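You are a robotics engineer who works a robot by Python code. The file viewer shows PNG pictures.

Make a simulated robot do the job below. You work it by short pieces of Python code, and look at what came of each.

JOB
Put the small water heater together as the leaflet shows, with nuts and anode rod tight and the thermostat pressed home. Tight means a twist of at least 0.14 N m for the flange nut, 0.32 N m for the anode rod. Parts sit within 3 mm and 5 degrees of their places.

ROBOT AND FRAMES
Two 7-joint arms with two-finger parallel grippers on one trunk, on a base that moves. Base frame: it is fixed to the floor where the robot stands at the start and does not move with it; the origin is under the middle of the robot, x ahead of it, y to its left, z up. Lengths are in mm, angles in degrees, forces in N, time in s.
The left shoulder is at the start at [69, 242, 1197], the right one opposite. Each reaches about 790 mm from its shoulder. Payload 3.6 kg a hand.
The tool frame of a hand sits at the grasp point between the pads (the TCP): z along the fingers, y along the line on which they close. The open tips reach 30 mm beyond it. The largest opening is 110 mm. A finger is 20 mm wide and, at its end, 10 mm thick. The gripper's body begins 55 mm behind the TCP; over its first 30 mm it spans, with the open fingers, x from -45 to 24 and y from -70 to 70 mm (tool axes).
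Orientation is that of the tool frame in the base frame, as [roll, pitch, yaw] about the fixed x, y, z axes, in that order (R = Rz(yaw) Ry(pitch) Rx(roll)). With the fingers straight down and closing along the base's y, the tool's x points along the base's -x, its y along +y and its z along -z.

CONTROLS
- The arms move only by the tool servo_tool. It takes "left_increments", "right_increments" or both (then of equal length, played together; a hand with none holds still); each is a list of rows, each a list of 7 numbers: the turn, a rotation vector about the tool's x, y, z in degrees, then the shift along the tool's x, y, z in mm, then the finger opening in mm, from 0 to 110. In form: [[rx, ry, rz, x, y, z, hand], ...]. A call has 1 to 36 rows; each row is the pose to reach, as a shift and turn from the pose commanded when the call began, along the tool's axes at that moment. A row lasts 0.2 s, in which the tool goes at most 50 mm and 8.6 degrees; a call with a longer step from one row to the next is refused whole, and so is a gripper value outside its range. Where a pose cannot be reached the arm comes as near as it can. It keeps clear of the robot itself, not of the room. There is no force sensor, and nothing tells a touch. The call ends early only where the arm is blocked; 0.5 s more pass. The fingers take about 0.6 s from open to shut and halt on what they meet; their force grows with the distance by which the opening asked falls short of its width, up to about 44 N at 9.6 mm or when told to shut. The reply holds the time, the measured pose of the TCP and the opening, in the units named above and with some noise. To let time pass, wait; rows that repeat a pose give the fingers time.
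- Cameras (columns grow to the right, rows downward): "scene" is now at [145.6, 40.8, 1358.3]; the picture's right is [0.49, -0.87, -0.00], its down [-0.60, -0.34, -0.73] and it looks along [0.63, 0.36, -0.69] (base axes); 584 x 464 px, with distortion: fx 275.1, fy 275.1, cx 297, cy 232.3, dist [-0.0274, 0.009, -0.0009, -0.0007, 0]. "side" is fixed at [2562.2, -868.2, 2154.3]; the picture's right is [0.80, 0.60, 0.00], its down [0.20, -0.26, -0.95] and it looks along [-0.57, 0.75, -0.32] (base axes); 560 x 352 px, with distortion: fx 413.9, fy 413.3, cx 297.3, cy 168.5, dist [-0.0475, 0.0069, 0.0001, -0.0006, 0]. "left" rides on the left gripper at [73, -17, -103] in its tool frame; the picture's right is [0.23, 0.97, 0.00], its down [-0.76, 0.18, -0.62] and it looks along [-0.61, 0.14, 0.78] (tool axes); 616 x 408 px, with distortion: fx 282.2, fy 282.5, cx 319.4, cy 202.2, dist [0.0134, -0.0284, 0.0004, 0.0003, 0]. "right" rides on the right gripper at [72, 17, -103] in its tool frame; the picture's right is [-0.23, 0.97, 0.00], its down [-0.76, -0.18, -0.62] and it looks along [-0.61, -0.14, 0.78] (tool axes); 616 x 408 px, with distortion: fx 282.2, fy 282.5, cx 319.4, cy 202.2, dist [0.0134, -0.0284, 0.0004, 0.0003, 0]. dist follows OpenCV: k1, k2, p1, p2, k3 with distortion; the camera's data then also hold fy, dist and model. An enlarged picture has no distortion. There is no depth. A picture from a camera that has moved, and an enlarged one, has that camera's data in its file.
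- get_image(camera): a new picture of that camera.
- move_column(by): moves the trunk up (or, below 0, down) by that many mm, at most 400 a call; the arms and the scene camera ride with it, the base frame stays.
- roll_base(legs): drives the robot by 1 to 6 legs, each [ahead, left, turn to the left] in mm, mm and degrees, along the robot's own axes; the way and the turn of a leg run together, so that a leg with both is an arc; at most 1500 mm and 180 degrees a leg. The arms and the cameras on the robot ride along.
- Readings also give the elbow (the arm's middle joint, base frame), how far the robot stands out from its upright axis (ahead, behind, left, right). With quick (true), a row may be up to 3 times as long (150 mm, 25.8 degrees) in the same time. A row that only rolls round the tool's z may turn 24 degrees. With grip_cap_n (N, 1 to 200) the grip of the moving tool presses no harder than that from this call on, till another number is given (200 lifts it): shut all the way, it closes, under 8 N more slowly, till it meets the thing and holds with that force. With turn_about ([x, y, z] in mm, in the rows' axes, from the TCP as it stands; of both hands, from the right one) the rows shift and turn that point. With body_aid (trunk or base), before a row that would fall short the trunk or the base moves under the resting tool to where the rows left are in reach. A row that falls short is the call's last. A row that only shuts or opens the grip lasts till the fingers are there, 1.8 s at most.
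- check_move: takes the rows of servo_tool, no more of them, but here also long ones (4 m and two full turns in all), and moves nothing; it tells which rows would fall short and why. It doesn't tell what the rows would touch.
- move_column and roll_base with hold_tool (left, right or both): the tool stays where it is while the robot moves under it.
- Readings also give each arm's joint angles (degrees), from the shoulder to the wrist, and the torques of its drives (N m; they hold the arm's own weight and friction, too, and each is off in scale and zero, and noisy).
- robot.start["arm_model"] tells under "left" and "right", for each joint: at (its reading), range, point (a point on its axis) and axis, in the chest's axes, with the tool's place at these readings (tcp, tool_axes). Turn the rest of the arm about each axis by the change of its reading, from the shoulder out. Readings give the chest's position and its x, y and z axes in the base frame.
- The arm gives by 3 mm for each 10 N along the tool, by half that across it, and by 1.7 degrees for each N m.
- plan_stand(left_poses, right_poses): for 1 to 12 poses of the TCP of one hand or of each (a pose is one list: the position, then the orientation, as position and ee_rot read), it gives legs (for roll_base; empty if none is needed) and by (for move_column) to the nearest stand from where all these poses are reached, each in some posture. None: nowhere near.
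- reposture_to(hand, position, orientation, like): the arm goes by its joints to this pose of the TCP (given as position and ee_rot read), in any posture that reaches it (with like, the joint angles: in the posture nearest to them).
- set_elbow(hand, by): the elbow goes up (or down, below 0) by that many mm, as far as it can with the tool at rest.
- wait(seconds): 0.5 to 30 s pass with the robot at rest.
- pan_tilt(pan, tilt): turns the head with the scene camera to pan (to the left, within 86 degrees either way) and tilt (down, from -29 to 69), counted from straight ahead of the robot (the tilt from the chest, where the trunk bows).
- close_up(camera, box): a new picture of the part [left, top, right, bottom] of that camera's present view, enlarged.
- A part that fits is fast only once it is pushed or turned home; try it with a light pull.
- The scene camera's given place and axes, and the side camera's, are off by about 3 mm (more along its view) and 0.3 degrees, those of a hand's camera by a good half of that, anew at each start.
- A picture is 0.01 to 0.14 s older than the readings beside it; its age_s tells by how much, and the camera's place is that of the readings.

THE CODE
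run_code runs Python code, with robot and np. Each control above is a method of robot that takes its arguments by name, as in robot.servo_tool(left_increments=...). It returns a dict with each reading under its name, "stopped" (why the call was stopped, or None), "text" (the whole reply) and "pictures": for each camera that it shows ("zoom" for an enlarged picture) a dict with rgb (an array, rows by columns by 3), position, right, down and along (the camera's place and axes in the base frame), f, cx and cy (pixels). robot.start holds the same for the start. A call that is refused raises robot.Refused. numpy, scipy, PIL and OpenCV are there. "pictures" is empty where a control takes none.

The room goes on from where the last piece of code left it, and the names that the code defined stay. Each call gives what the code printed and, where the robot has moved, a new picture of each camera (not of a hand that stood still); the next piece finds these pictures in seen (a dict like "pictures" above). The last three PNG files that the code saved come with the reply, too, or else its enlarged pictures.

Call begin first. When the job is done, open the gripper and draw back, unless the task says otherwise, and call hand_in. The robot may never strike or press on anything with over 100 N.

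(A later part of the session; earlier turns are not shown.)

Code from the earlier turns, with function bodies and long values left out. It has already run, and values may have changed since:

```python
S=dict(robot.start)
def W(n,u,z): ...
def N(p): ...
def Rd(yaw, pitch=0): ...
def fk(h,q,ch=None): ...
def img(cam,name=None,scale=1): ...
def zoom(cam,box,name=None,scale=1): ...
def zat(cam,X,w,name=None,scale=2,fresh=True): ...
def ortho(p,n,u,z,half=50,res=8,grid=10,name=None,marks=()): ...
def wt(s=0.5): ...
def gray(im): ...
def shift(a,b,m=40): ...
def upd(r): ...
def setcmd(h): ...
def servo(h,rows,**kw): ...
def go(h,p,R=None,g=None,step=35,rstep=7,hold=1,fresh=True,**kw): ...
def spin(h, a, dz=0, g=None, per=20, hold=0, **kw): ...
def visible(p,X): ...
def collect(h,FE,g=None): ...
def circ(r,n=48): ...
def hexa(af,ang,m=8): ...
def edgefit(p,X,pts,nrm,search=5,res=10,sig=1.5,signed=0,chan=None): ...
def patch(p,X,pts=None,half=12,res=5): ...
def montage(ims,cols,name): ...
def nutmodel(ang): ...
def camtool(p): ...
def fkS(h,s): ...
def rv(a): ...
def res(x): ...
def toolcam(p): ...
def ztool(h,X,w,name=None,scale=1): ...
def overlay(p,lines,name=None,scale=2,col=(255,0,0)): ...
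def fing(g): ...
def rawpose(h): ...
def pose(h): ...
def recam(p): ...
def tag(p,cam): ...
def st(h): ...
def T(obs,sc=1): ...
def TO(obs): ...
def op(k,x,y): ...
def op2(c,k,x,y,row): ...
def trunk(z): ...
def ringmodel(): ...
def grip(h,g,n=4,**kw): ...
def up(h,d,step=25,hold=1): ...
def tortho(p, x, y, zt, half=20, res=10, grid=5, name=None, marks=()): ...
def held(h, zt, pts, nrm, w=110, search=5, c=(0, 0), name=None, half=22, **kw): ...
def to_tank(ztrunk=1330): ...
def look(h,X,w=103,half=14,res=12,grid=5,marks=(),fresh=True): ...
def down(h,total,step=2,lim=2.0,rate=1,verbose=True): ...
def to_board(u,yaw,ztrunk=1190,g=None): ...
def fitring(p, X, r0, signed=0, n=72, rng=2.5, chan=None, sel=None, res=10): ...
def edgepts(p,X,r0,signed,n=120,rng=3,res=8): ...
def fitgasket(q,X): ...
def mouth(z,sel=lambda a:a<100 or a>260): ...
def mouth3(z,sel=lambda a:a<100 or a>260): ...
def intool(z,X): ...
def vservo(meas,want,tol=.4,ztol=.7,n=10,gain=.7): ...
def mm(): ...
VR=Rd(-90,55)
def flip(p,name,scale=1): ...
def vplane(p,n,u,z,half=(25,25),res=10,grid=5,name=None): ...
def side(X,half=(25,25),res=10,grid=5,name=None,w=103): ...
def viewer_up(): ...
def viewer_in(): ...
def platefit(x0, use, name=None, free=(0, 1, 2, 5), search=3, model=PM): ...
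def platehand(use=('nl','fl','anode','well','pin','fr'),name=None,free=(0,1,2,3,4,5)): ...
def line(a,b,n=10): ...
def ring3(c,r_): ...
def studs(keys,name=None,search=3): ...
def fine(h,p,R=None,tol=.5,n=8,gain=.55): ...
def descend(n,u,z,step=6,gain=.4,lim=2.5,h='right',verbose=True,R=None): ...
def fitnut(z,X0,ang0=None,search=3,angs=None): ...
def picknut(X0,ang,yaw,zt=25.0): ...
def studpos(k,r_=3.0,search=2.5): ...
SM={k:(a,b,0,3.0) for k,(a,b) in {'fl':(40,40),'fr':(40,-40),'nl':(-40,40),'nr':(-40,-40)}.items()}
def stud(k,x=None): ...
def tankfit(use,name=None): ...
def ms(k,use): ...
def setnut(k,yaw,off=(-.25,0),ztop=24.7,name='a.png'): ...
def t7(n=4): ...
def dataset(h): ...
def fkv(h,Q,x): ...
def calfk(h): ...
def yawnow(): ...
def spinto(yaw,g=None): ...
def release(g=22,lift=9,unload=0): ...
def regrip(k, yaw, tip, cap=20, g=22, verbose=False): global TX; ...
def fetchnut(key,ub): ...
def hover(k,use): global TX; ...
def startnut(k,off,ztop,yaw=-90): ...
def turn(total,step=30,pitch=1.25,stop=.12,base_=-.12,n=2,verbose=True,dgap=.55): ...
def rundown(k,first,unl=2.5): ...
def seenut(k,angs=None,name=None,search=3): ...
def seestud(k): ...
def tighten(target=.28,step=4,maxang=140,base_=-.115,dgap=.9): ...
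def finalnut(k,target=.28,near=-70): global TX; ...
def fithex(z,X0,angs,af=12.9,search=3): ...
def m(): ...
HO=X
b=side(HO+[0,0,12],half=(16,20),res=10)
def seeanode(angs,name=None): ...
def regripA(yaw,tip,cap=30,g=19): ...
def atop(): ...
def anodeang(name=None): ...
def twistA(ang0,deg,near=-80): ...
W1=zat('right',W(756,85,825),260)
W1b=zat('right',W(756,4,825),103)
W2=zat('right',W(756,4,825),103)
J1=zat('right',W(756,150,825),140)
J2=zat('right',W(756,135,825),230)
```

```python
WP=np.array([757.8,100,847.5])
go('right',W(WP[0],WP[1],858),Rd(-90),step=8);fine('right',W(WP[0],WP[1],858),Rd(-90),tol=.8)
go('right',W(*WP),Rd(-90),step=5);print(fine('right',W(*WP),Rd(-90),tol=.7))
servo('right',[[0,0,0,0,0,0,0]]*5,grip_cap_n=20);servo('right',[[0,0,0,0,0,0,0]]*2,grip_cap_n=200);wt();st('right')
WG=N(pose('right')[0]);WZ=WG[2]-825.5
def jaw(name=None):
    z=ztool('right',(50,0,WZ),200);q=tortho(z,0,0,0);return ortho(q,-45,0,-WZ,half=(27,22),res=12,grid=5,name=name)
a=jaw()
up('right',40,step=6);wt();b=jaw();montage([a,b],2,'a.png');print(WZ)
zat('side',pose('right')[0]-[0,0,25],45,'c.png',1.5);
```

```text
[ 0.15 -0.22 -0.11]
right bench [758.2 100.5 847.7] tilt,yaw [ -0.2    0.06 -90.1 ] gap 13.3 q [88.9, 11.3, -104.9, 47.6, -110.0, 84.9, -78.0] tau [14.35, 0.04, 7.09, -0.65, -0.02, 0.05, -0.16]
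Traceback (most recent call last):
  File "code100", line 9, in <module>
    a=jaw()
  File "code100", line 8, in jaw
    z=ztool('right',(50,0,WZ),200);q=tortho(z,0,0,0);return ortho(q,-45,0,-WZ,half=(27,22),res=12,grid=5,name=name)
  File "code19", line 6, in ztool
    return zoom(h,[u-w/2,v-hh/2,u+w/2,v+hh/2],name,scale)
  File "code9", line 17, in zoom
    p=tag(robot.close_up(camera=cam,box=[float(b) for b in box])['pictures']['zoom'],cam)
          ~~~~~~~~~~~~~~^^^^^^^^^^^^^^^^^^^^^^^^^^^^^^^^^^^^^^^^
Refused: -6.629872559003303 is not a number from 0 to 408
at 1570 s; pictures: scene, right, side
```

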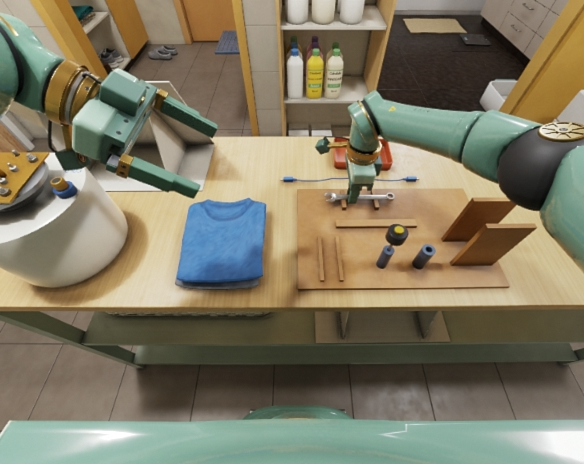

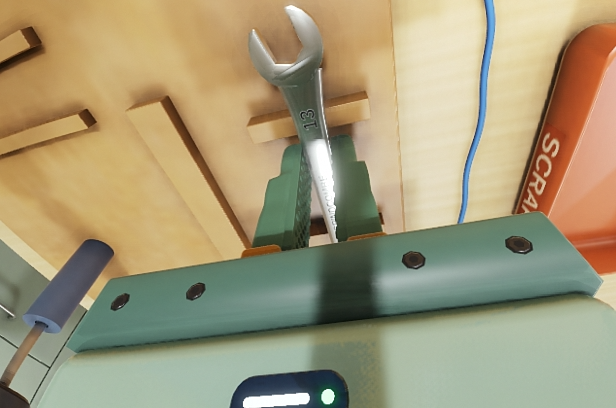

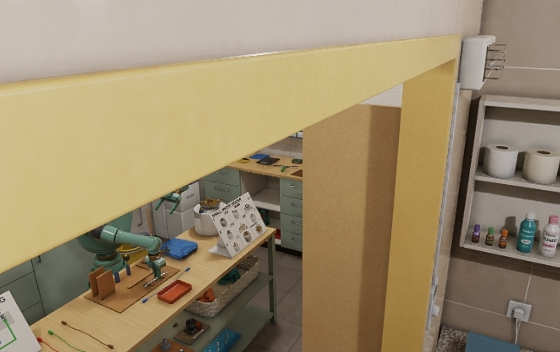

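```python
def jaw(name=None):
    z=zoom('right',[200,0,380,119]);q=tortho(z,0,0,0);return ortho(q,-48,0,-WZ,half=(25,22),res=12,grid=5,name=name)
a=jaw()
up('right',40,step=6);wt();b=jaw();montage([a,b],2,'a.png');print(WZ)
zat('side',pose('right')[0]-[0,0,25],45,'c.png',1.5);
```

```text
22.24257501844602
at 1573 s; pictures: scene, right, side, a.png, c.png
```

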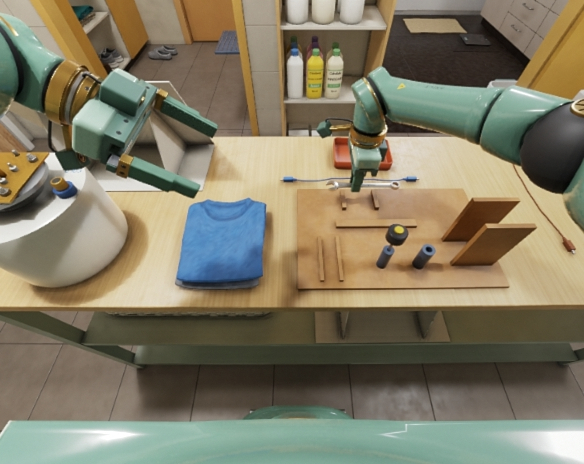

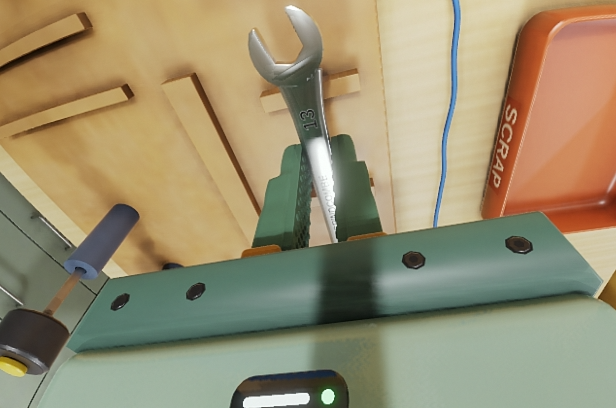

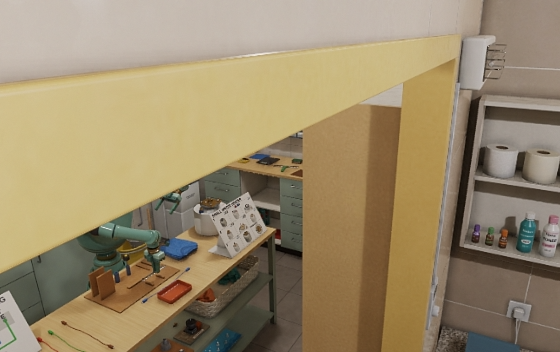

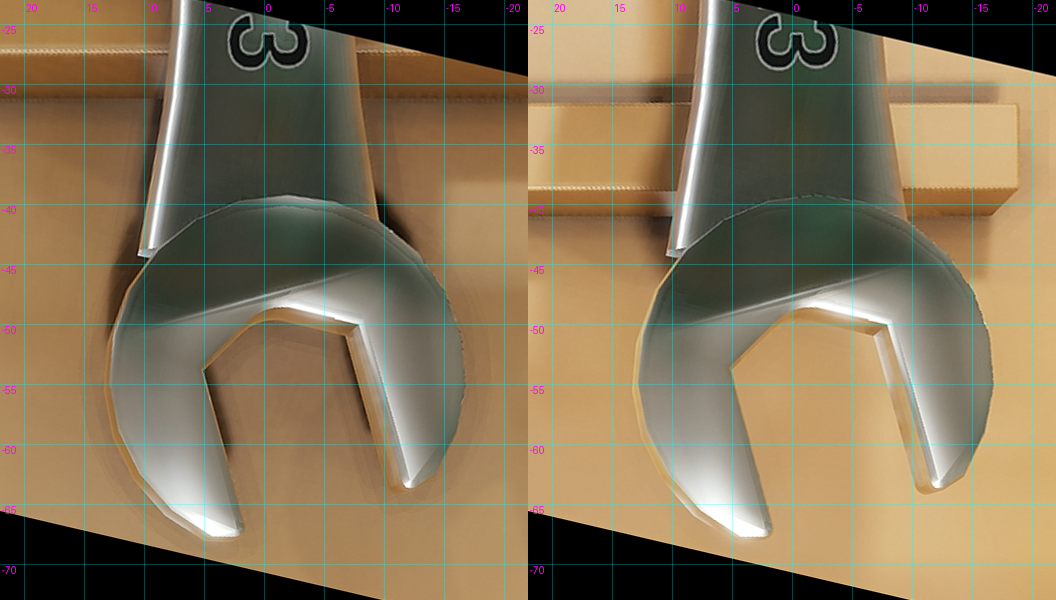

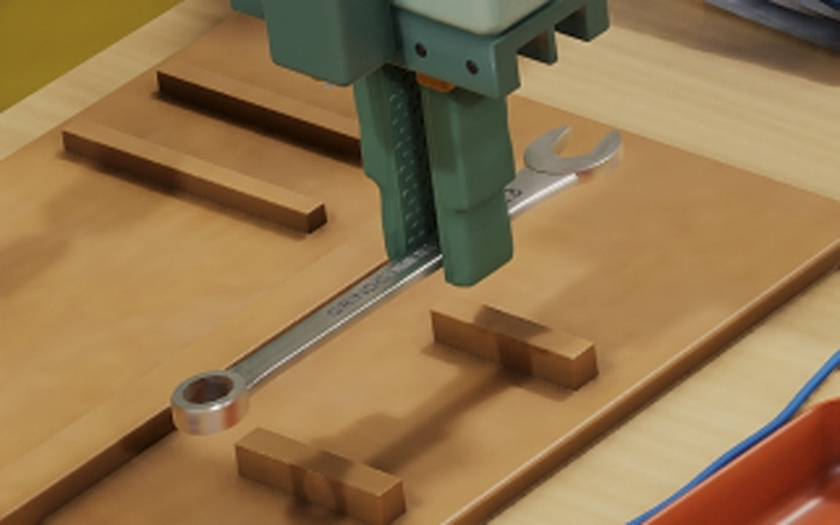

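```python
JC=np.array([56.5,-2.55,0]);JD=np.array([.966,-.259,0])
go('right',W(700,80,1060),Rd(-90),step=20);spinto(-276.5)
to_tank(1340)
go('left',W(625,1060,1105),VR)
def jawpose(c,yaw,z,back=0):
    R=Rd(yaw);p=W(c[0],c[1],z)-R@(JC+JD*back);return p,R
p,R=jawpose(HO,-276.5,1130);go('right',p,R,step=20)
p,R=jawpose(HO,-276.5,1068,back=-6);go('right',p,R,step=10);fine('right',p,R,tol=.8);wt();st('right')
X,a,sc=anodeang('a.png');print(X,atop(),a,sc)
zat('scene',W(636,790,1020),98,'b.png',1.3);
```

```text
base [142.3 912.5   0.2]
right bench [ 640.6  816.8 1067.7] tilt,yaw [ 0.13 -0.12 83.35] gap 13.3 q [83.5, 22.6, -91.0, 83.4, -129.4, 101.9, 126.4] tau [12.62, -0.33, 10.16, 1.53, 0.02, 0.08, -0.13]
[ 638.165  765.991 1024.912] [ 635.99   766.291 1024.912] 9.0 3.6513121316488224
at 1595 s; pictures: scene, right, left, side, a.png, b.png
```

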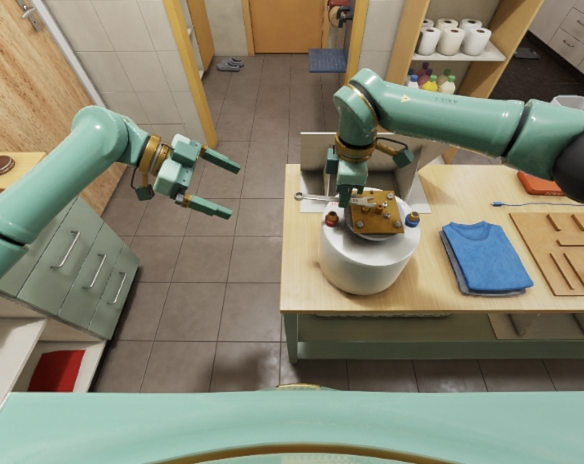

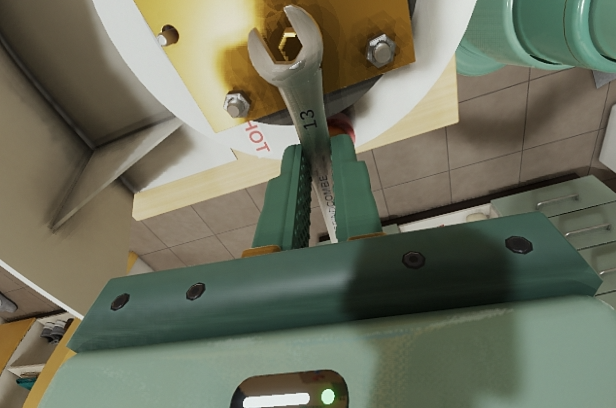

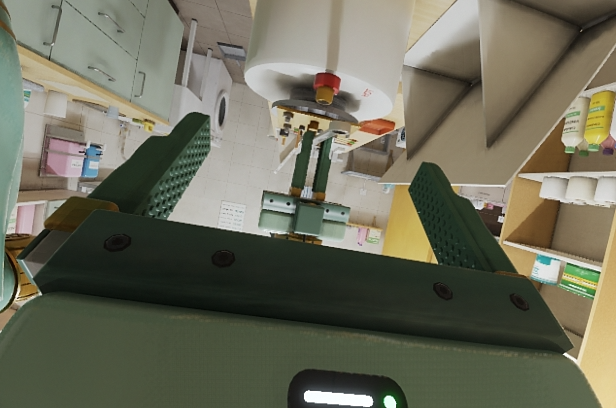

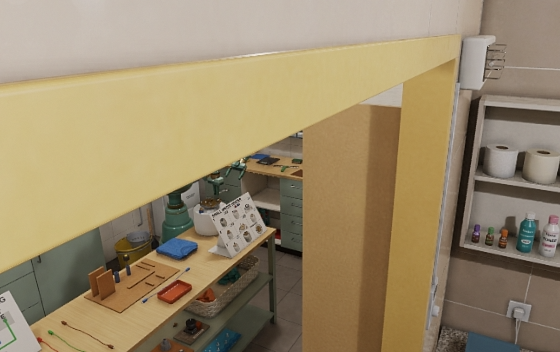

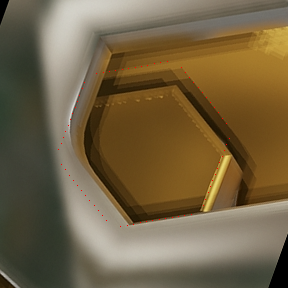

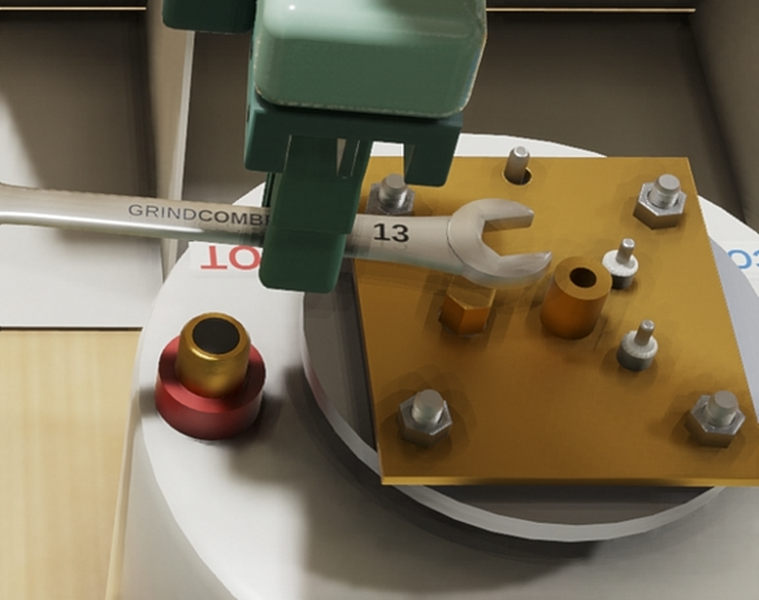

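```python
x,e=platefit([637,742,1025.5,0,0,-.2],['nl','fl'],'c.png',free=(0,1,2,5),search=3.5,model=SM);print(x,e)
AC=np.array([636.2,766.2]);ZW=x[2]-13.2+9.5+WZ;print(ZW)
p,R=jawpose(AC,-276.5,1068,back=21);go('right',p,R,step=10);fine('right',p,R,tol=.8)
b=N(p);descend(b[0],b[1],ZW,step=5,gain=.4,lim=2.5,verbose=False)
p,R=jawpose(AC,-276.5,ZW,back=21);print(fine('right',p,R,tol=.6));wt();st('right')
zat('scene',W(636,780,1020),75,'b.png',1.3);jaw('a.png');
```

```text
[ 639.049  742.137 1023.341    0.       0.       1.596] [-0. -0. -0. -0.]
1041.8830975833298
[-0.32 -0.12 -0.07]
right bench [ 637.1  843.  1041.7] tilt,yaw [ 0.09 -0.06 83.4 ] gap 13.3 q [80.6, 18.2, -91.5, 80.1, -131.0, 99.7, 128.8] tau [12.69, -0.31, 9.87, 1.84, 0.01, 0.09, -0.14]
at 1604 s; pictures: scene, right, side, c.png, b.png, a.png
```

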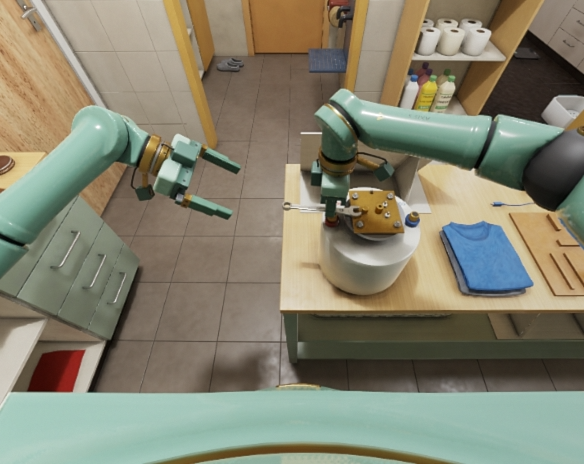

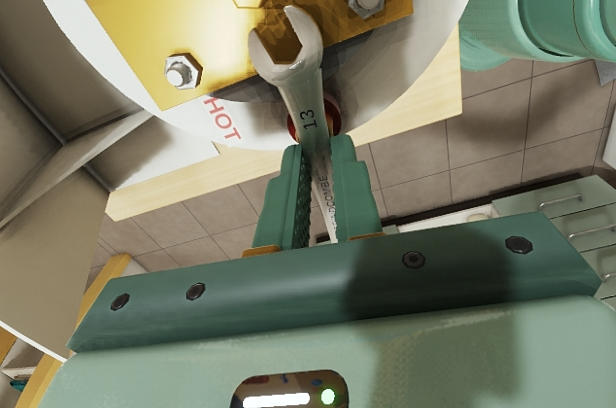

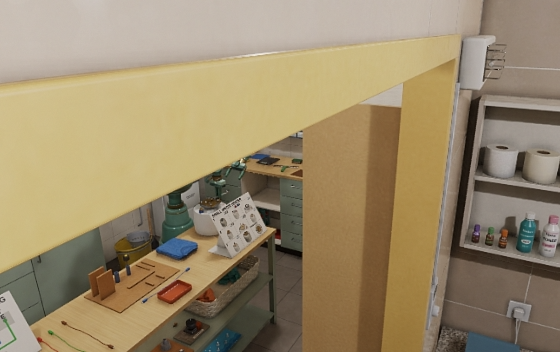

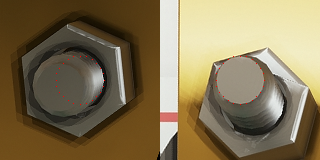

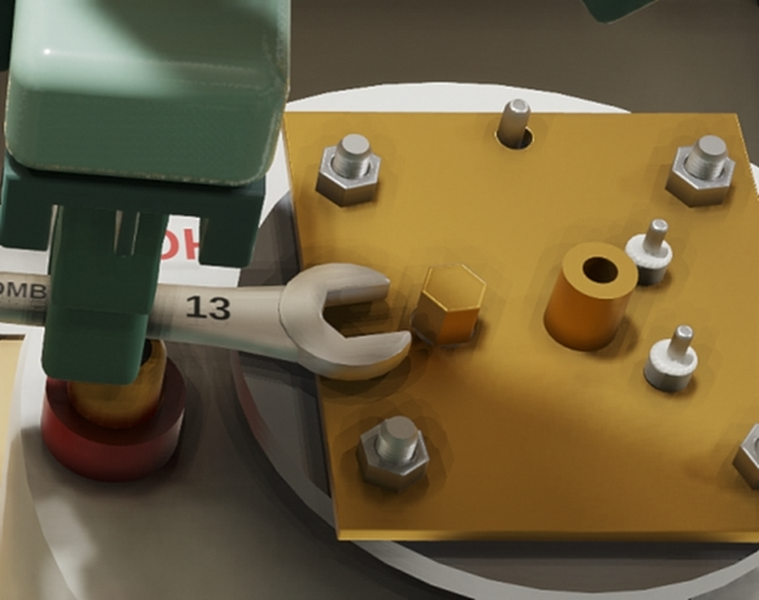

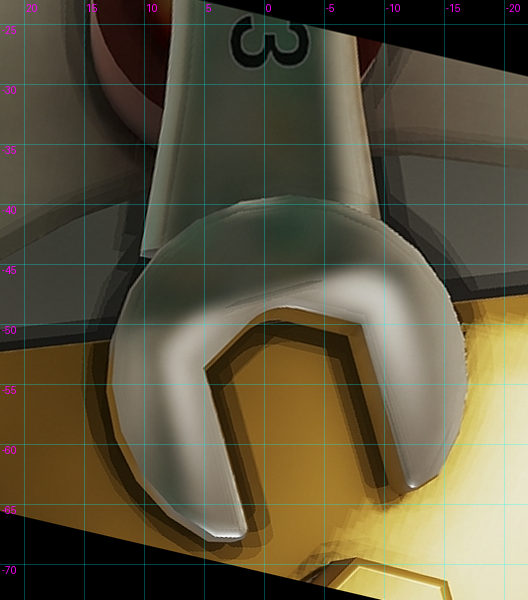

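```python
ZW=1044.2;AC=AC+[-.5,0]
p,R=jawpose(AC,-276.5,ZW,back=20);print(fine('right',p,R,tol=.6))
def along():
    t,R_=pose('right');c=N(t+R_@JC);d=N(R_@JD);return (AC-c[:2])@d[:2],(AC-c[:2])@np.array([-d[1],d[0]]),c[2]
cmd=along()[0]
while cmd>0.2:
    d=min(2.5,cmd);cmd-=d;al,lat,zz=along();R_=pose('right')[1];dd=N(R_@JD)
    v=JD*d+R_.T@W(-dd[1]*lat*.3,dd[0]*lat*.3,(ZW-zz)*.3)
    servo('right',[[0,0,0,*v,0]]*2);al,lat,zz=along()
    print('cmd %.1f at %.1f lat %.1f z %.1f'%(cmd,al,lat,zz),S['right_finger_gap'],S['right_joint torques'])
    if al-cmd>2: break
wt();zat('scene',W(636,780,1020),75,'b.png',1.3);jaw('a.png');
```

```text
[ 0.01 -0.35  0.04]
cmd 17.2 at 18.2 lat -0.3 z 1043.2 13.3 [12.36, 0.2, 10.11, 2.02, 0.03, 0.04, -0.14]
cmd 14.7 at 16.1 lat -0.6 z 1044.8 13.3 [12.79, 0.12, 9.99, 1.57, 0.08, 0.1, -0.17]
cmd 12.2 at 12.2 lat -0.5 z 1043.8 13.3 [12.59, 0.19, 10.0, 1.88, 0.01, 0.03, -0.17]
cmd 9.7 at 11.1 lat -0.3 z 1043.8 13.3 [12.25, 0.06, 9.62, 1.93, 0.29, 0.3, -0.12]
cmd 7.2 at 7.9 lat -1.0 z 1044.5 13.3 [11.95, 0.34, 9.36, 1.88, 0.4, 0.48, -0.07]
cmd 4.7 at 5.1 lat -0.6 z 1043.6 13.3 [12.51, 0.17, 9.51, 1.37, 0.43, 0.59, -0.07]
cmd 2.2 at 2.4 lat -0.4 z 1043.5 13.3 [12.0, 0.52, 9.16, 2.19, 0.47, 0.62, -0.01]
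cmd 0.0 at -1.3 lat -0.9 z 1044.9 13.3 [12.0, 0.14, 9.19, 2.69, 0.71, 0.65, 0.13]
at 1610 s; pictures: scene, right, side, b.png, a.png
```

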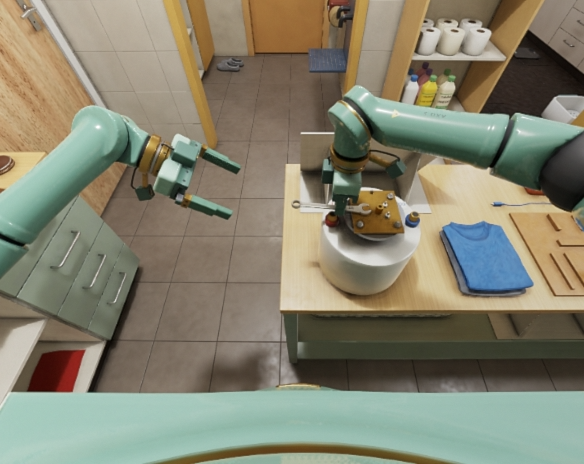

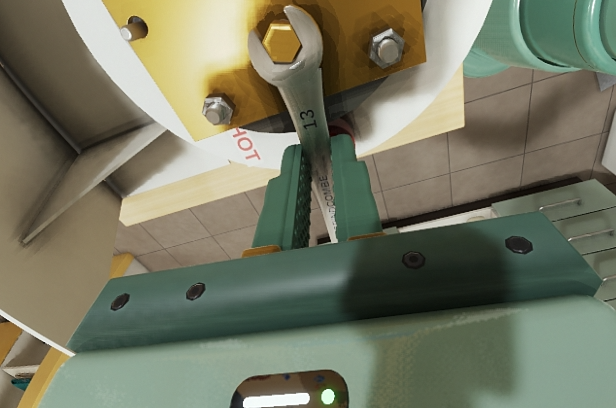

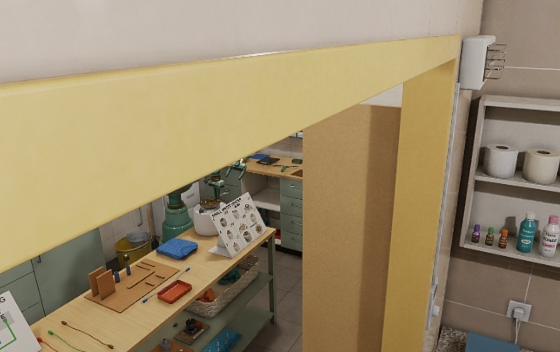

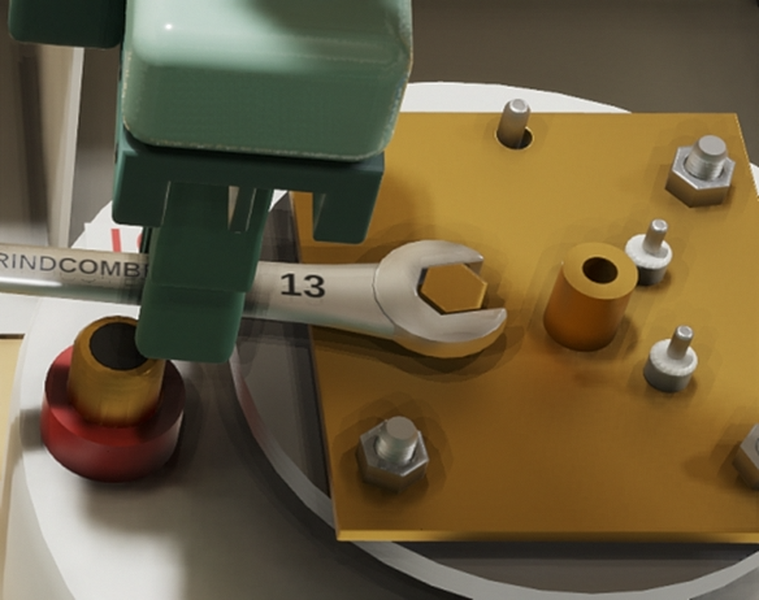

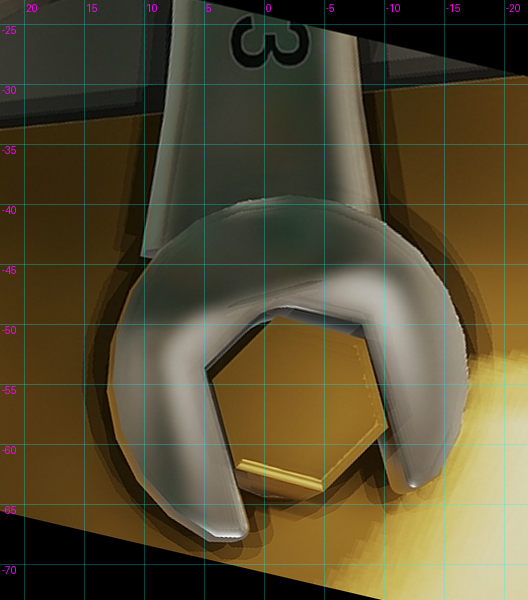

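```python
TAU0=np.array([12.6,.15,10.0,1.85,.03,.06,-.13])
def twist_est():
    q=np.array(S['right_joint angles']);p,R=pose('right');J=[]
    p0,R0,_=fk('right',q);c0=p0+R0@(JC+[0,0,25])
    for i in range(7):
        q2=q.copy();q2[i]+=.01;p1,R1,_=fk('right',q2);c1=p1+R1@(JC+[0,0,25])
        E=R1@np.linalg.inv(R0);w=np.array([E[2,1]-E[1,2],E[0,2]-E[2,0],E[1,0]-E[0,1]])/2
        J.append(np.r_[(c1-c0)/1000,w]/np.radians(.01))
    J=np.array(J);sg=np.array([.4,.4,.3,.4,.06,.06,.03])
    A=np.vstack([J/sg[:,None],np.diag([1/15,1/15,1/15,1/.1,1/.1,1/3])]);b=np.r_[(np.array(S['right_joint torques'])-TAU0)/sg,np.zeros(6)]
    w=np.linalg.lstsq(A,b,rcond=None)[0];return -w[5],N(w[:3])
def hexang():
    z=zoom('right',[225,0,345,79]);t,R=pose('right');c=N(t+R@JC);X0=np.array([c[0],c[1],1025.0])
    im=ortho(z,*X0,half=11,res=14,grid=0);return im
ims=[hexang()];y0=yawnow();print(twist_est())
for i in range(5):
    servo('right',[[0,0,2,0,0,0,0]],turn_about=[float(JC[0]),float(JC[1]),25.])
    m_,F=twist_est();print('turned %.1f'%(y0-yawnow()),'twist %.2f'%m_,F.round(1),S['right_finger_gap'],S['right_joint torques'][4:],np.round(along(),1))
    ims.append(hexang())
    if m_>.62: break
montage(ims,3,'a.png');jaw('b.png');
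```

```text
(np.float64(0.004619082777022279), array([-3.449, -0.1  ,  0.424]))
turned 2.2 twist 0.07 [-2.6 -0.5  0.3] 13.3 [0.46, 0.62, 0.08] [  -1.1   -0.5 1044.8]
turned 3.2 twist 0.33 [-1.7  0.8 -0.3] 13.3 [0.44, 0.49, 0.3] [  -0.3   -0.7 1045.5]
turned 4.8 twist 0.51 [-2.1  0.6 -2.7] 13.3 [0.55, 0.63, 0.51] [   0.1    1.6 1044.8]
turned 7.4 twist 0.56 [-0.4 -0.6 -4.8] 13.3 [0.11, 0.33, 0.45] [  -0.4    0.8 1045. ]
turned 9.4 twist 0.55 [-1.1 -2.  -2.2] 13.3 [0.1, 0.63, 0.45] [  -0.     0.9 1045.6]
at 1612 s; pictures: scene, right, side, a.png, b.png
```

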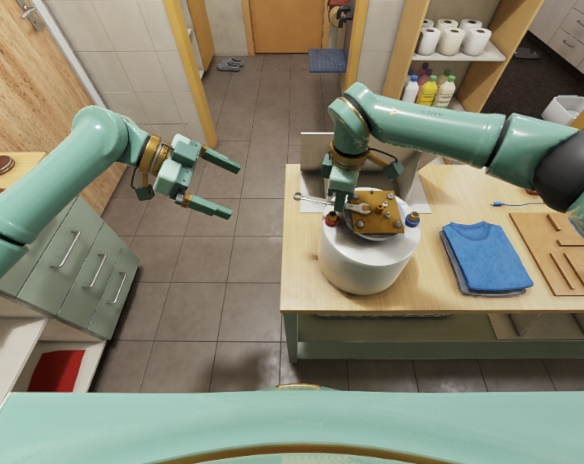

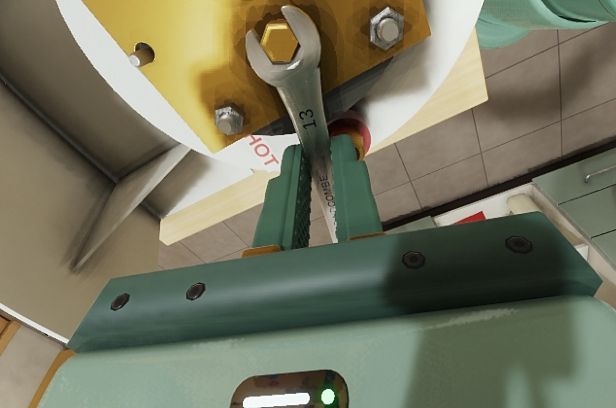

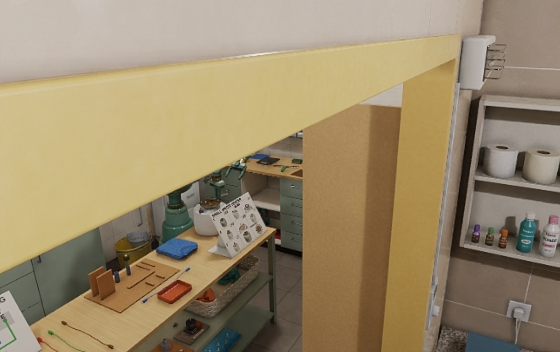

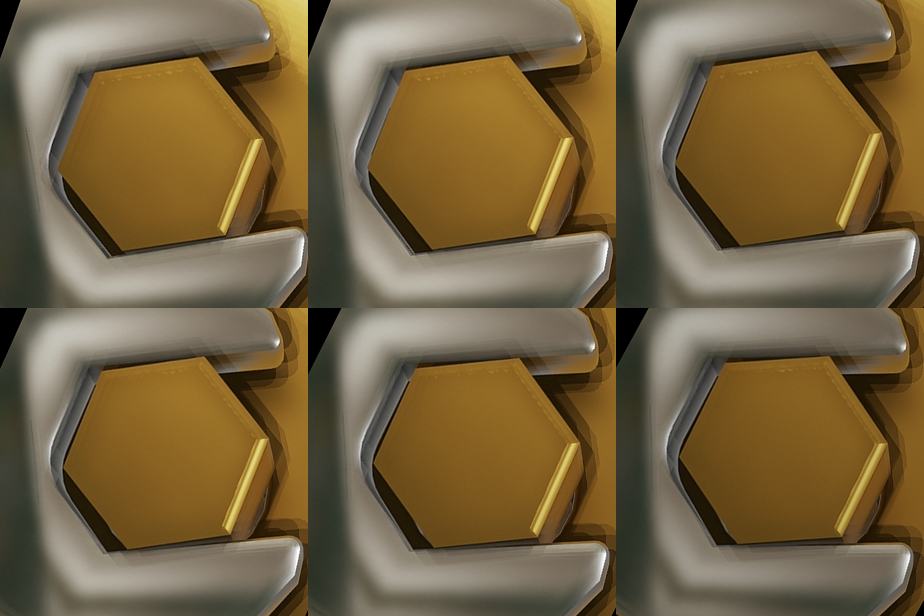

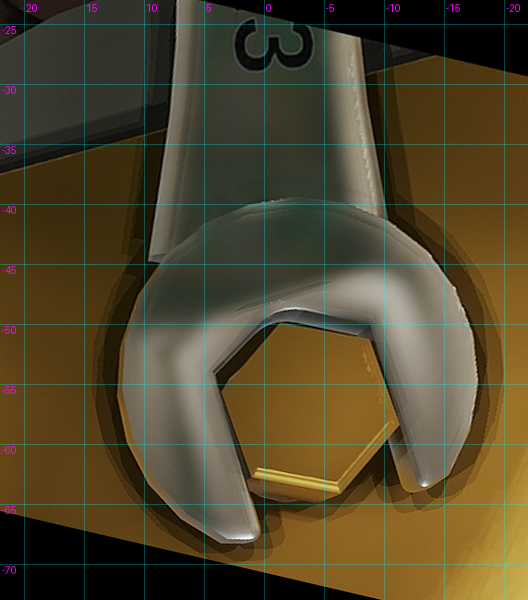

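```python
for i in range(4):
    servo('right',[[0,0,-1.5,0,0,0,0]],turn_about=[float(JC[0]),float(JC[1]),25.]);m_,F=twist_est();print('twist %.2f'%m_,F.round(1))
    if m_<.13: break
for i in range(4):
    servo('right',[[0,0,0,*(-JD*2.5),0],[0,0,0,*(-JD*5),0]]);print(np.round(along(),1),twist_est())
up('right',45,step=8)
p,R=jawpose(AC,-276.5,1110,back=-40);go('right',p,R,step=12);wt()
x,e=platefit([637,742,1025.5,0,0,-.2],['fl','nl'],'c.png',free=(0,1,5),search=3.5,model=SM);print(x,e)
zat('scene',W(636,742,1020),98,'b.png',1.3);
```

```text
twist 0.10 [-2.2 -0.6 -1.3]
[   0.4    0.5 1045.1] (np.float64(-0.01179143261500947), array([-3.528,  5.352,  0.432]))
[   7.3    2.4 1043.3] (np.float64(0.022182012248086542), array([-2.568,  1.211,  0.006]))
[  13.5    1.5 1044.4] (np.float64(-0.08571006220382667), array([-0.385,  0.455,  1.277]))
[  18.9    1.4 1044.4] (np.float64(0.01976806807797627), array([ 0.179, -0.058, -0.663]))
[ 637.337  741.488 1025.5      0.       0.      -0.255] [ 0.15 -0.   -0.15  0.  ]
at 1620 s; pictures: scene, right, side, c.png, b.png
```

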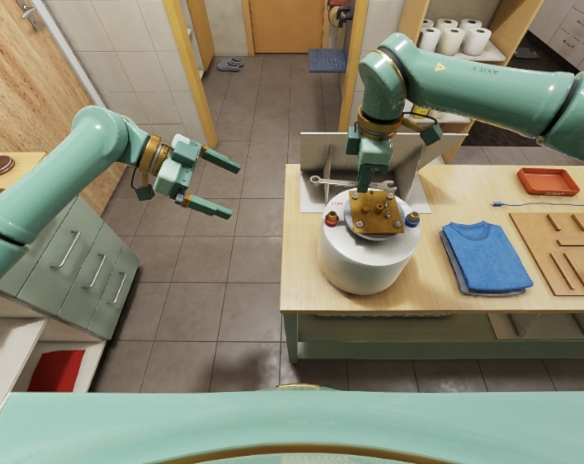

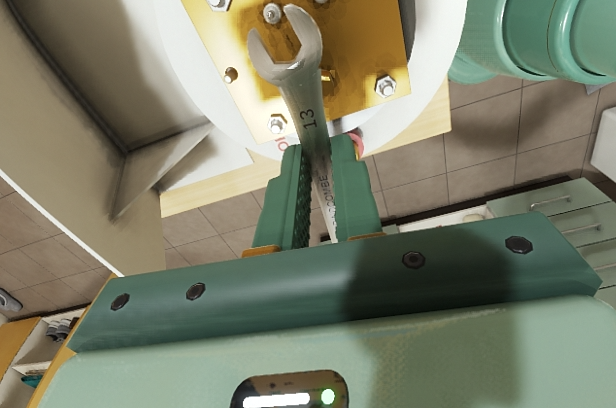

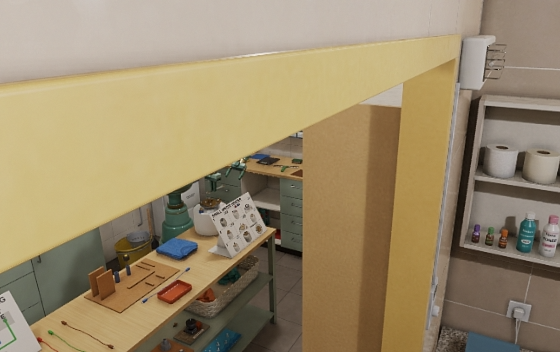

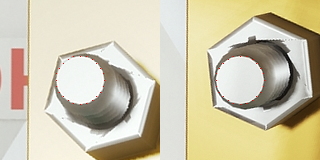

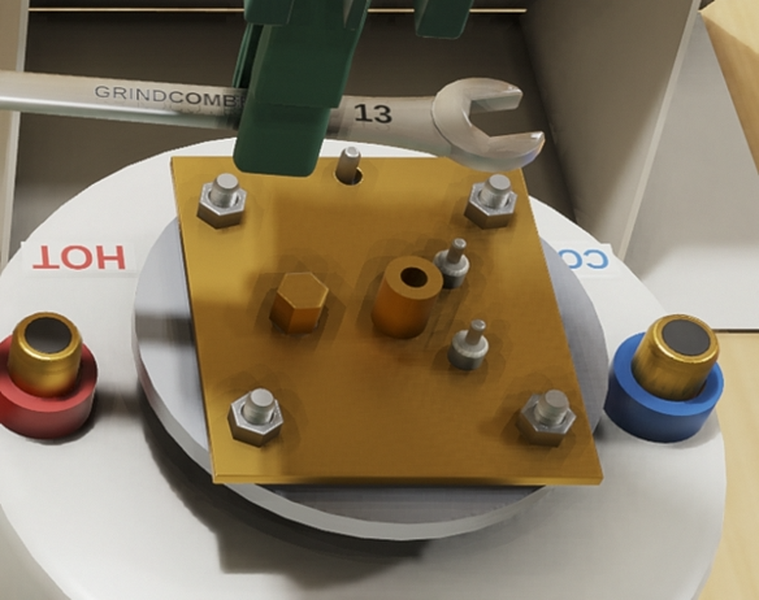

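```python
go('right',W(625,750,1170),None);spinto(-90)
viewer_up();to_board(230,-90)
go('right',W(WG[0],WG[1],1000),Rd(-90));go('right',W(WG[0],WG[1],862),Rd(-90),step=15);fine('right',W(WG[0],WG[1],862),Rd(-90),tol=.8)
jaw('a.png')
descend(WG[0],WG[1],851,step=4,gain=.3,lim=2.5,verbose=False);descend(WG[0],WG[1],845.5,step=1.1,gain=.3,lim=1.5)
zat('side',W(756,85,820),45,'c.png',1.2);
```

```text
base [151.3 220.6   0.4]
 cmd 849.3 [758.7 101.3 849.4] lag 0.1 13.3 [13.64, -0.43, 7.31, -0.92, 0.0, 0.02, -0.09]
 cmd 848.2 [757.5 100.9 848.3] lag 0.1 13.3 [13.66, -0.46, 7.3, -0.96, 0.06, 0.13, -0.14]
 cmd 847.1 [758.7 100.8 848. ] lag 0.9 13.3 [13.21, -0.04, 7.1, -0.44, -0.07, -0.08, -0.08]
 cmd 846.0 [758.6 101.5 848.3] lag 2.3 13.3 [11.68, -0.12, 6.81, 0.44, 0.15, 0.11, -0.15]
at 1647 s; pictures: scene, right, left, side, a.png, c.png
```

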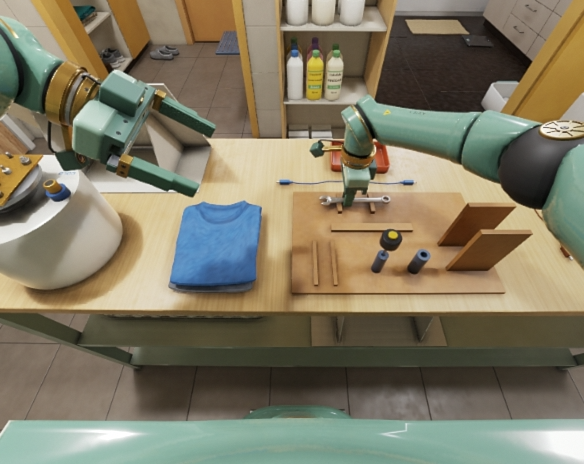

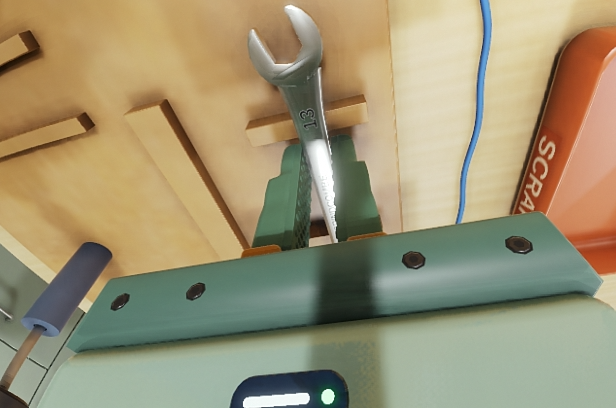

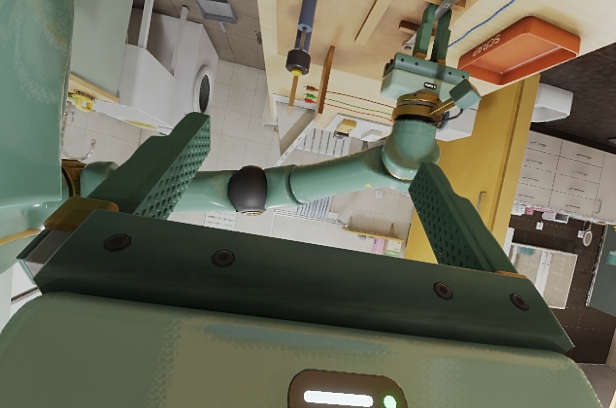

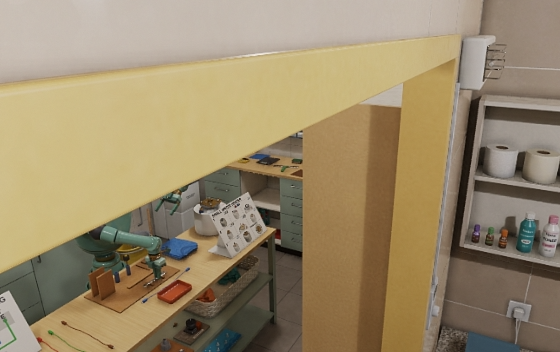

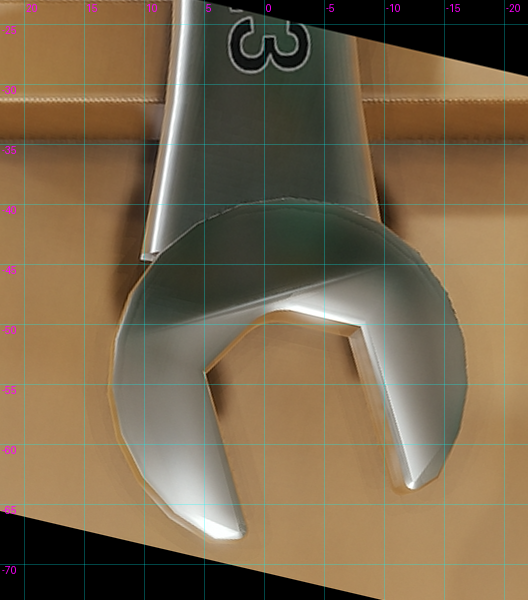

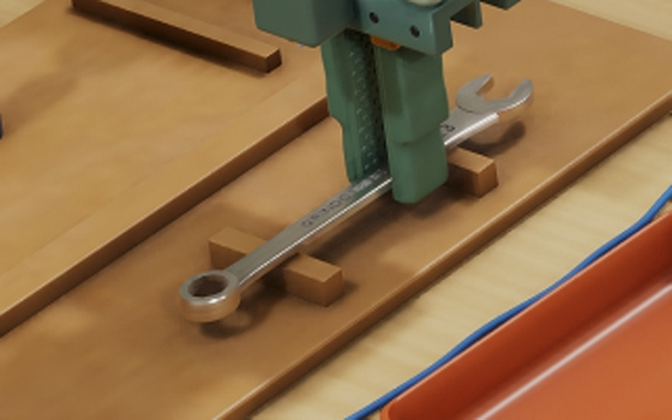

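```python
up('right',1.8);grip('right',32);up('right',60,step=12)
go('right',W(720,80,1010),Rd(-90));zat('scene',W(756,85,825),100,'c.png',1)
trunk(1250)
T0=np.array([576,55,932.])
go('right',W(T0[0],T0[1],1010),Rd(-90),g=56);go('right',W(T0[0],T0[1],995),Rd(-90),step=10);wt()
Z1=zat('right',W(*T0),130)
spinto(0);go('right',W(T0[0],T0[1],995),Rd(0));wt();Z2=zat('right',W(*T0),130)
montage([ortho(z,*T0,half=26,res=9,grid=5) for z in (Z1,Z2)],2,'a.png');print(N(Z1['position']),N(Z2['position']))
side((576,55,900),half=(50,30),res=6,grid=10,name='b.png',w=130);
```

```text
go: off by [-1.   3.3  0.1] 
[ 592.188  128.623 1097.195] [ 502.42    70.493 1098.605]
at 1659 s; pictures: scene, right, left, side, c.png, a.png, b.png
```

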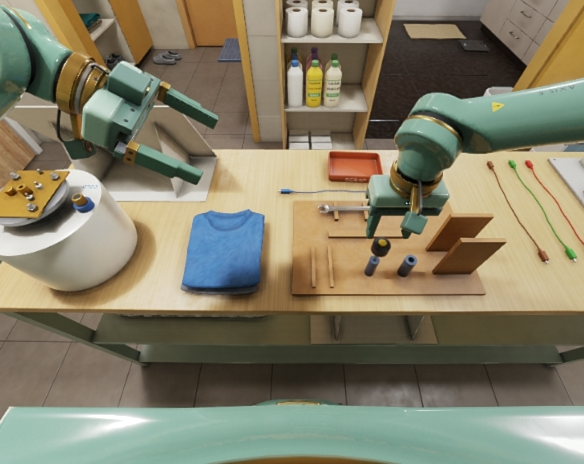

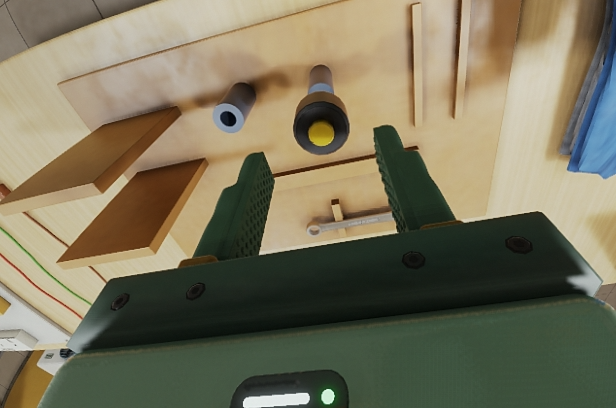

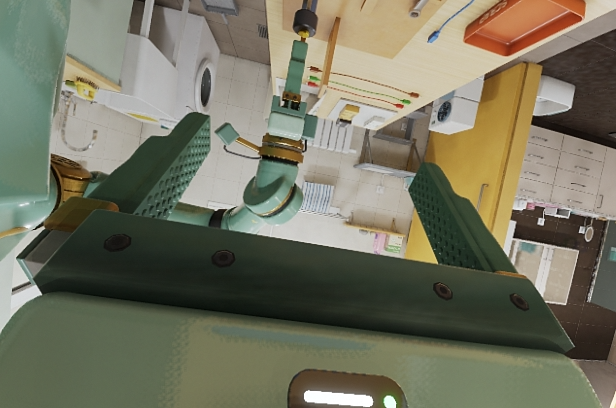

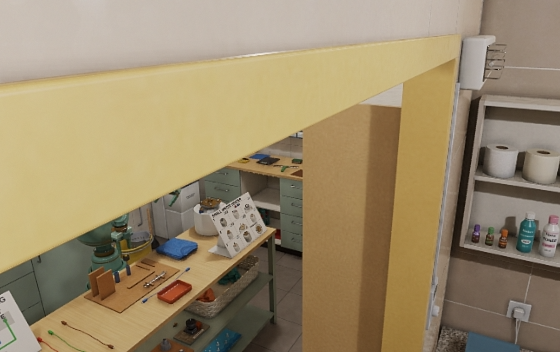

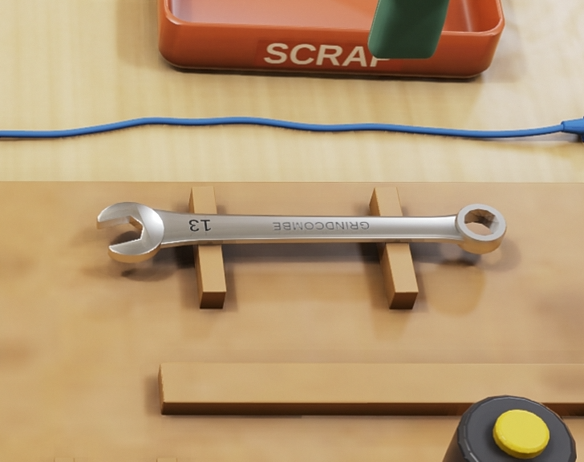

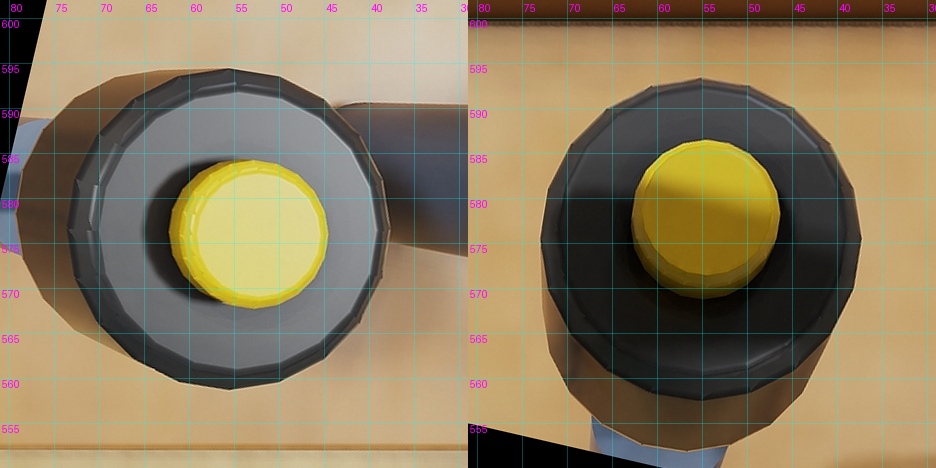

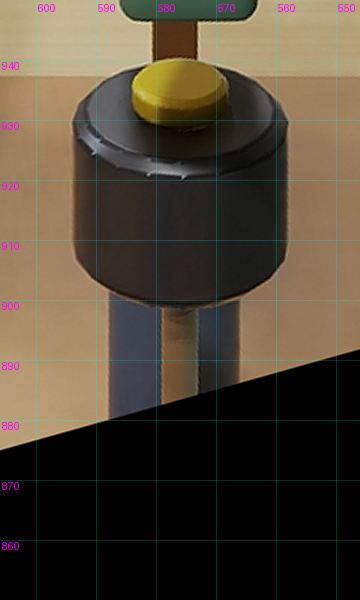

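```python
T0=np.array([576.5,55.2,932.])
spinto(-90);go('right',W(T0[0],T0[1],985),Rd(-90),step=10);fine('right',W(T0[0],T0[1],985),Rd(-90),tol=.8)
go('right',W(T0[0],T0[1],943),Rd(-90),step=8)
def m():
    z=zat('right',W(*T0),130);X,r_,e,n_=fitring(z,T0-[0,0,1.5],17.85,0,rng=2,sel=lambda a:(a>170 or a<10));print('   r %.2f'%r_,end='');return intool(z,X)
for i in range(14):
    wt();a=m();e=a-[0,0,12.5];print('  p',a.round(2))
    if abs(e[0])<.4 and abs(e[1])<.4 and abs(e[2])<1: break
    if np.linalg.norm(e)>5: raise Exception('fit?')
    servo('right',[[0,0,0,-e[0]*.55,e[1]*.55,e[2]*.55,56]]*2)
servo('right',[[0,0,0,0,0,0,0]]*6,grip_cap_n=20);servo('right',[[0,0,0,0,0,0,0]]*2,grip_cap_n=200);wt();st('right')
TZ=N(pose('right')[0])[2]-932
b=N(pose('right')[0]);up('right',15,step=4);st('right')
go('right',W(b[0],b[1],1075),Rd(-90),step=8);wt();st('right');print(TZ)
side((576,55,1000),half=(75,30),res=5,grid=10,name='b.png',w=190);
```

```text
r 18.17  p [-0.09  0.88 12.61]
   r 18.09  p [-0.09  0.47 11.91]
   r 18.08  p [-0.13  0.49 11.91]
   r 18.07  p [-0.08 -0.98 12.42]
   r 18.10  p [ 0.05  0.19 12.56]
right bench [576.5  55.9 943.1] tilt,yaw [ -0.21  -0.12 -89.95] gap 34.6 q [96.4, 38.1, -113.3, 109.8, -120.4, 81.2, -40.1] tau [10.54, 0.01, 9.51, 1.03, 0.01, 0.06, -0.1]
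right bench [575.7  55.9 958.1] tilt,yaw [ -0.06  -0.01 -89.85] gap 34.6 q [98.2, 38.8, -112.7, 111.2, -119.5, 82.6, -40.6] tau [9.98, 0.41, 9.34, 1.08, 0.09, 0.22, -0.07]
right bench [ 576.1   55.2 1074.1] tilt,yaw [ -0.29  -0.11 -89.98] gap 34.6 q [112.0, 41.0, -107.4, 114.2, -109.6, 95.1, -48.0] tau [10.28, -0.42, 9.97, -0.98, 0.01, 0.03, -0.14]
11.056360444824236
at 1680 s; pictures: scene, right, side, b.png
```

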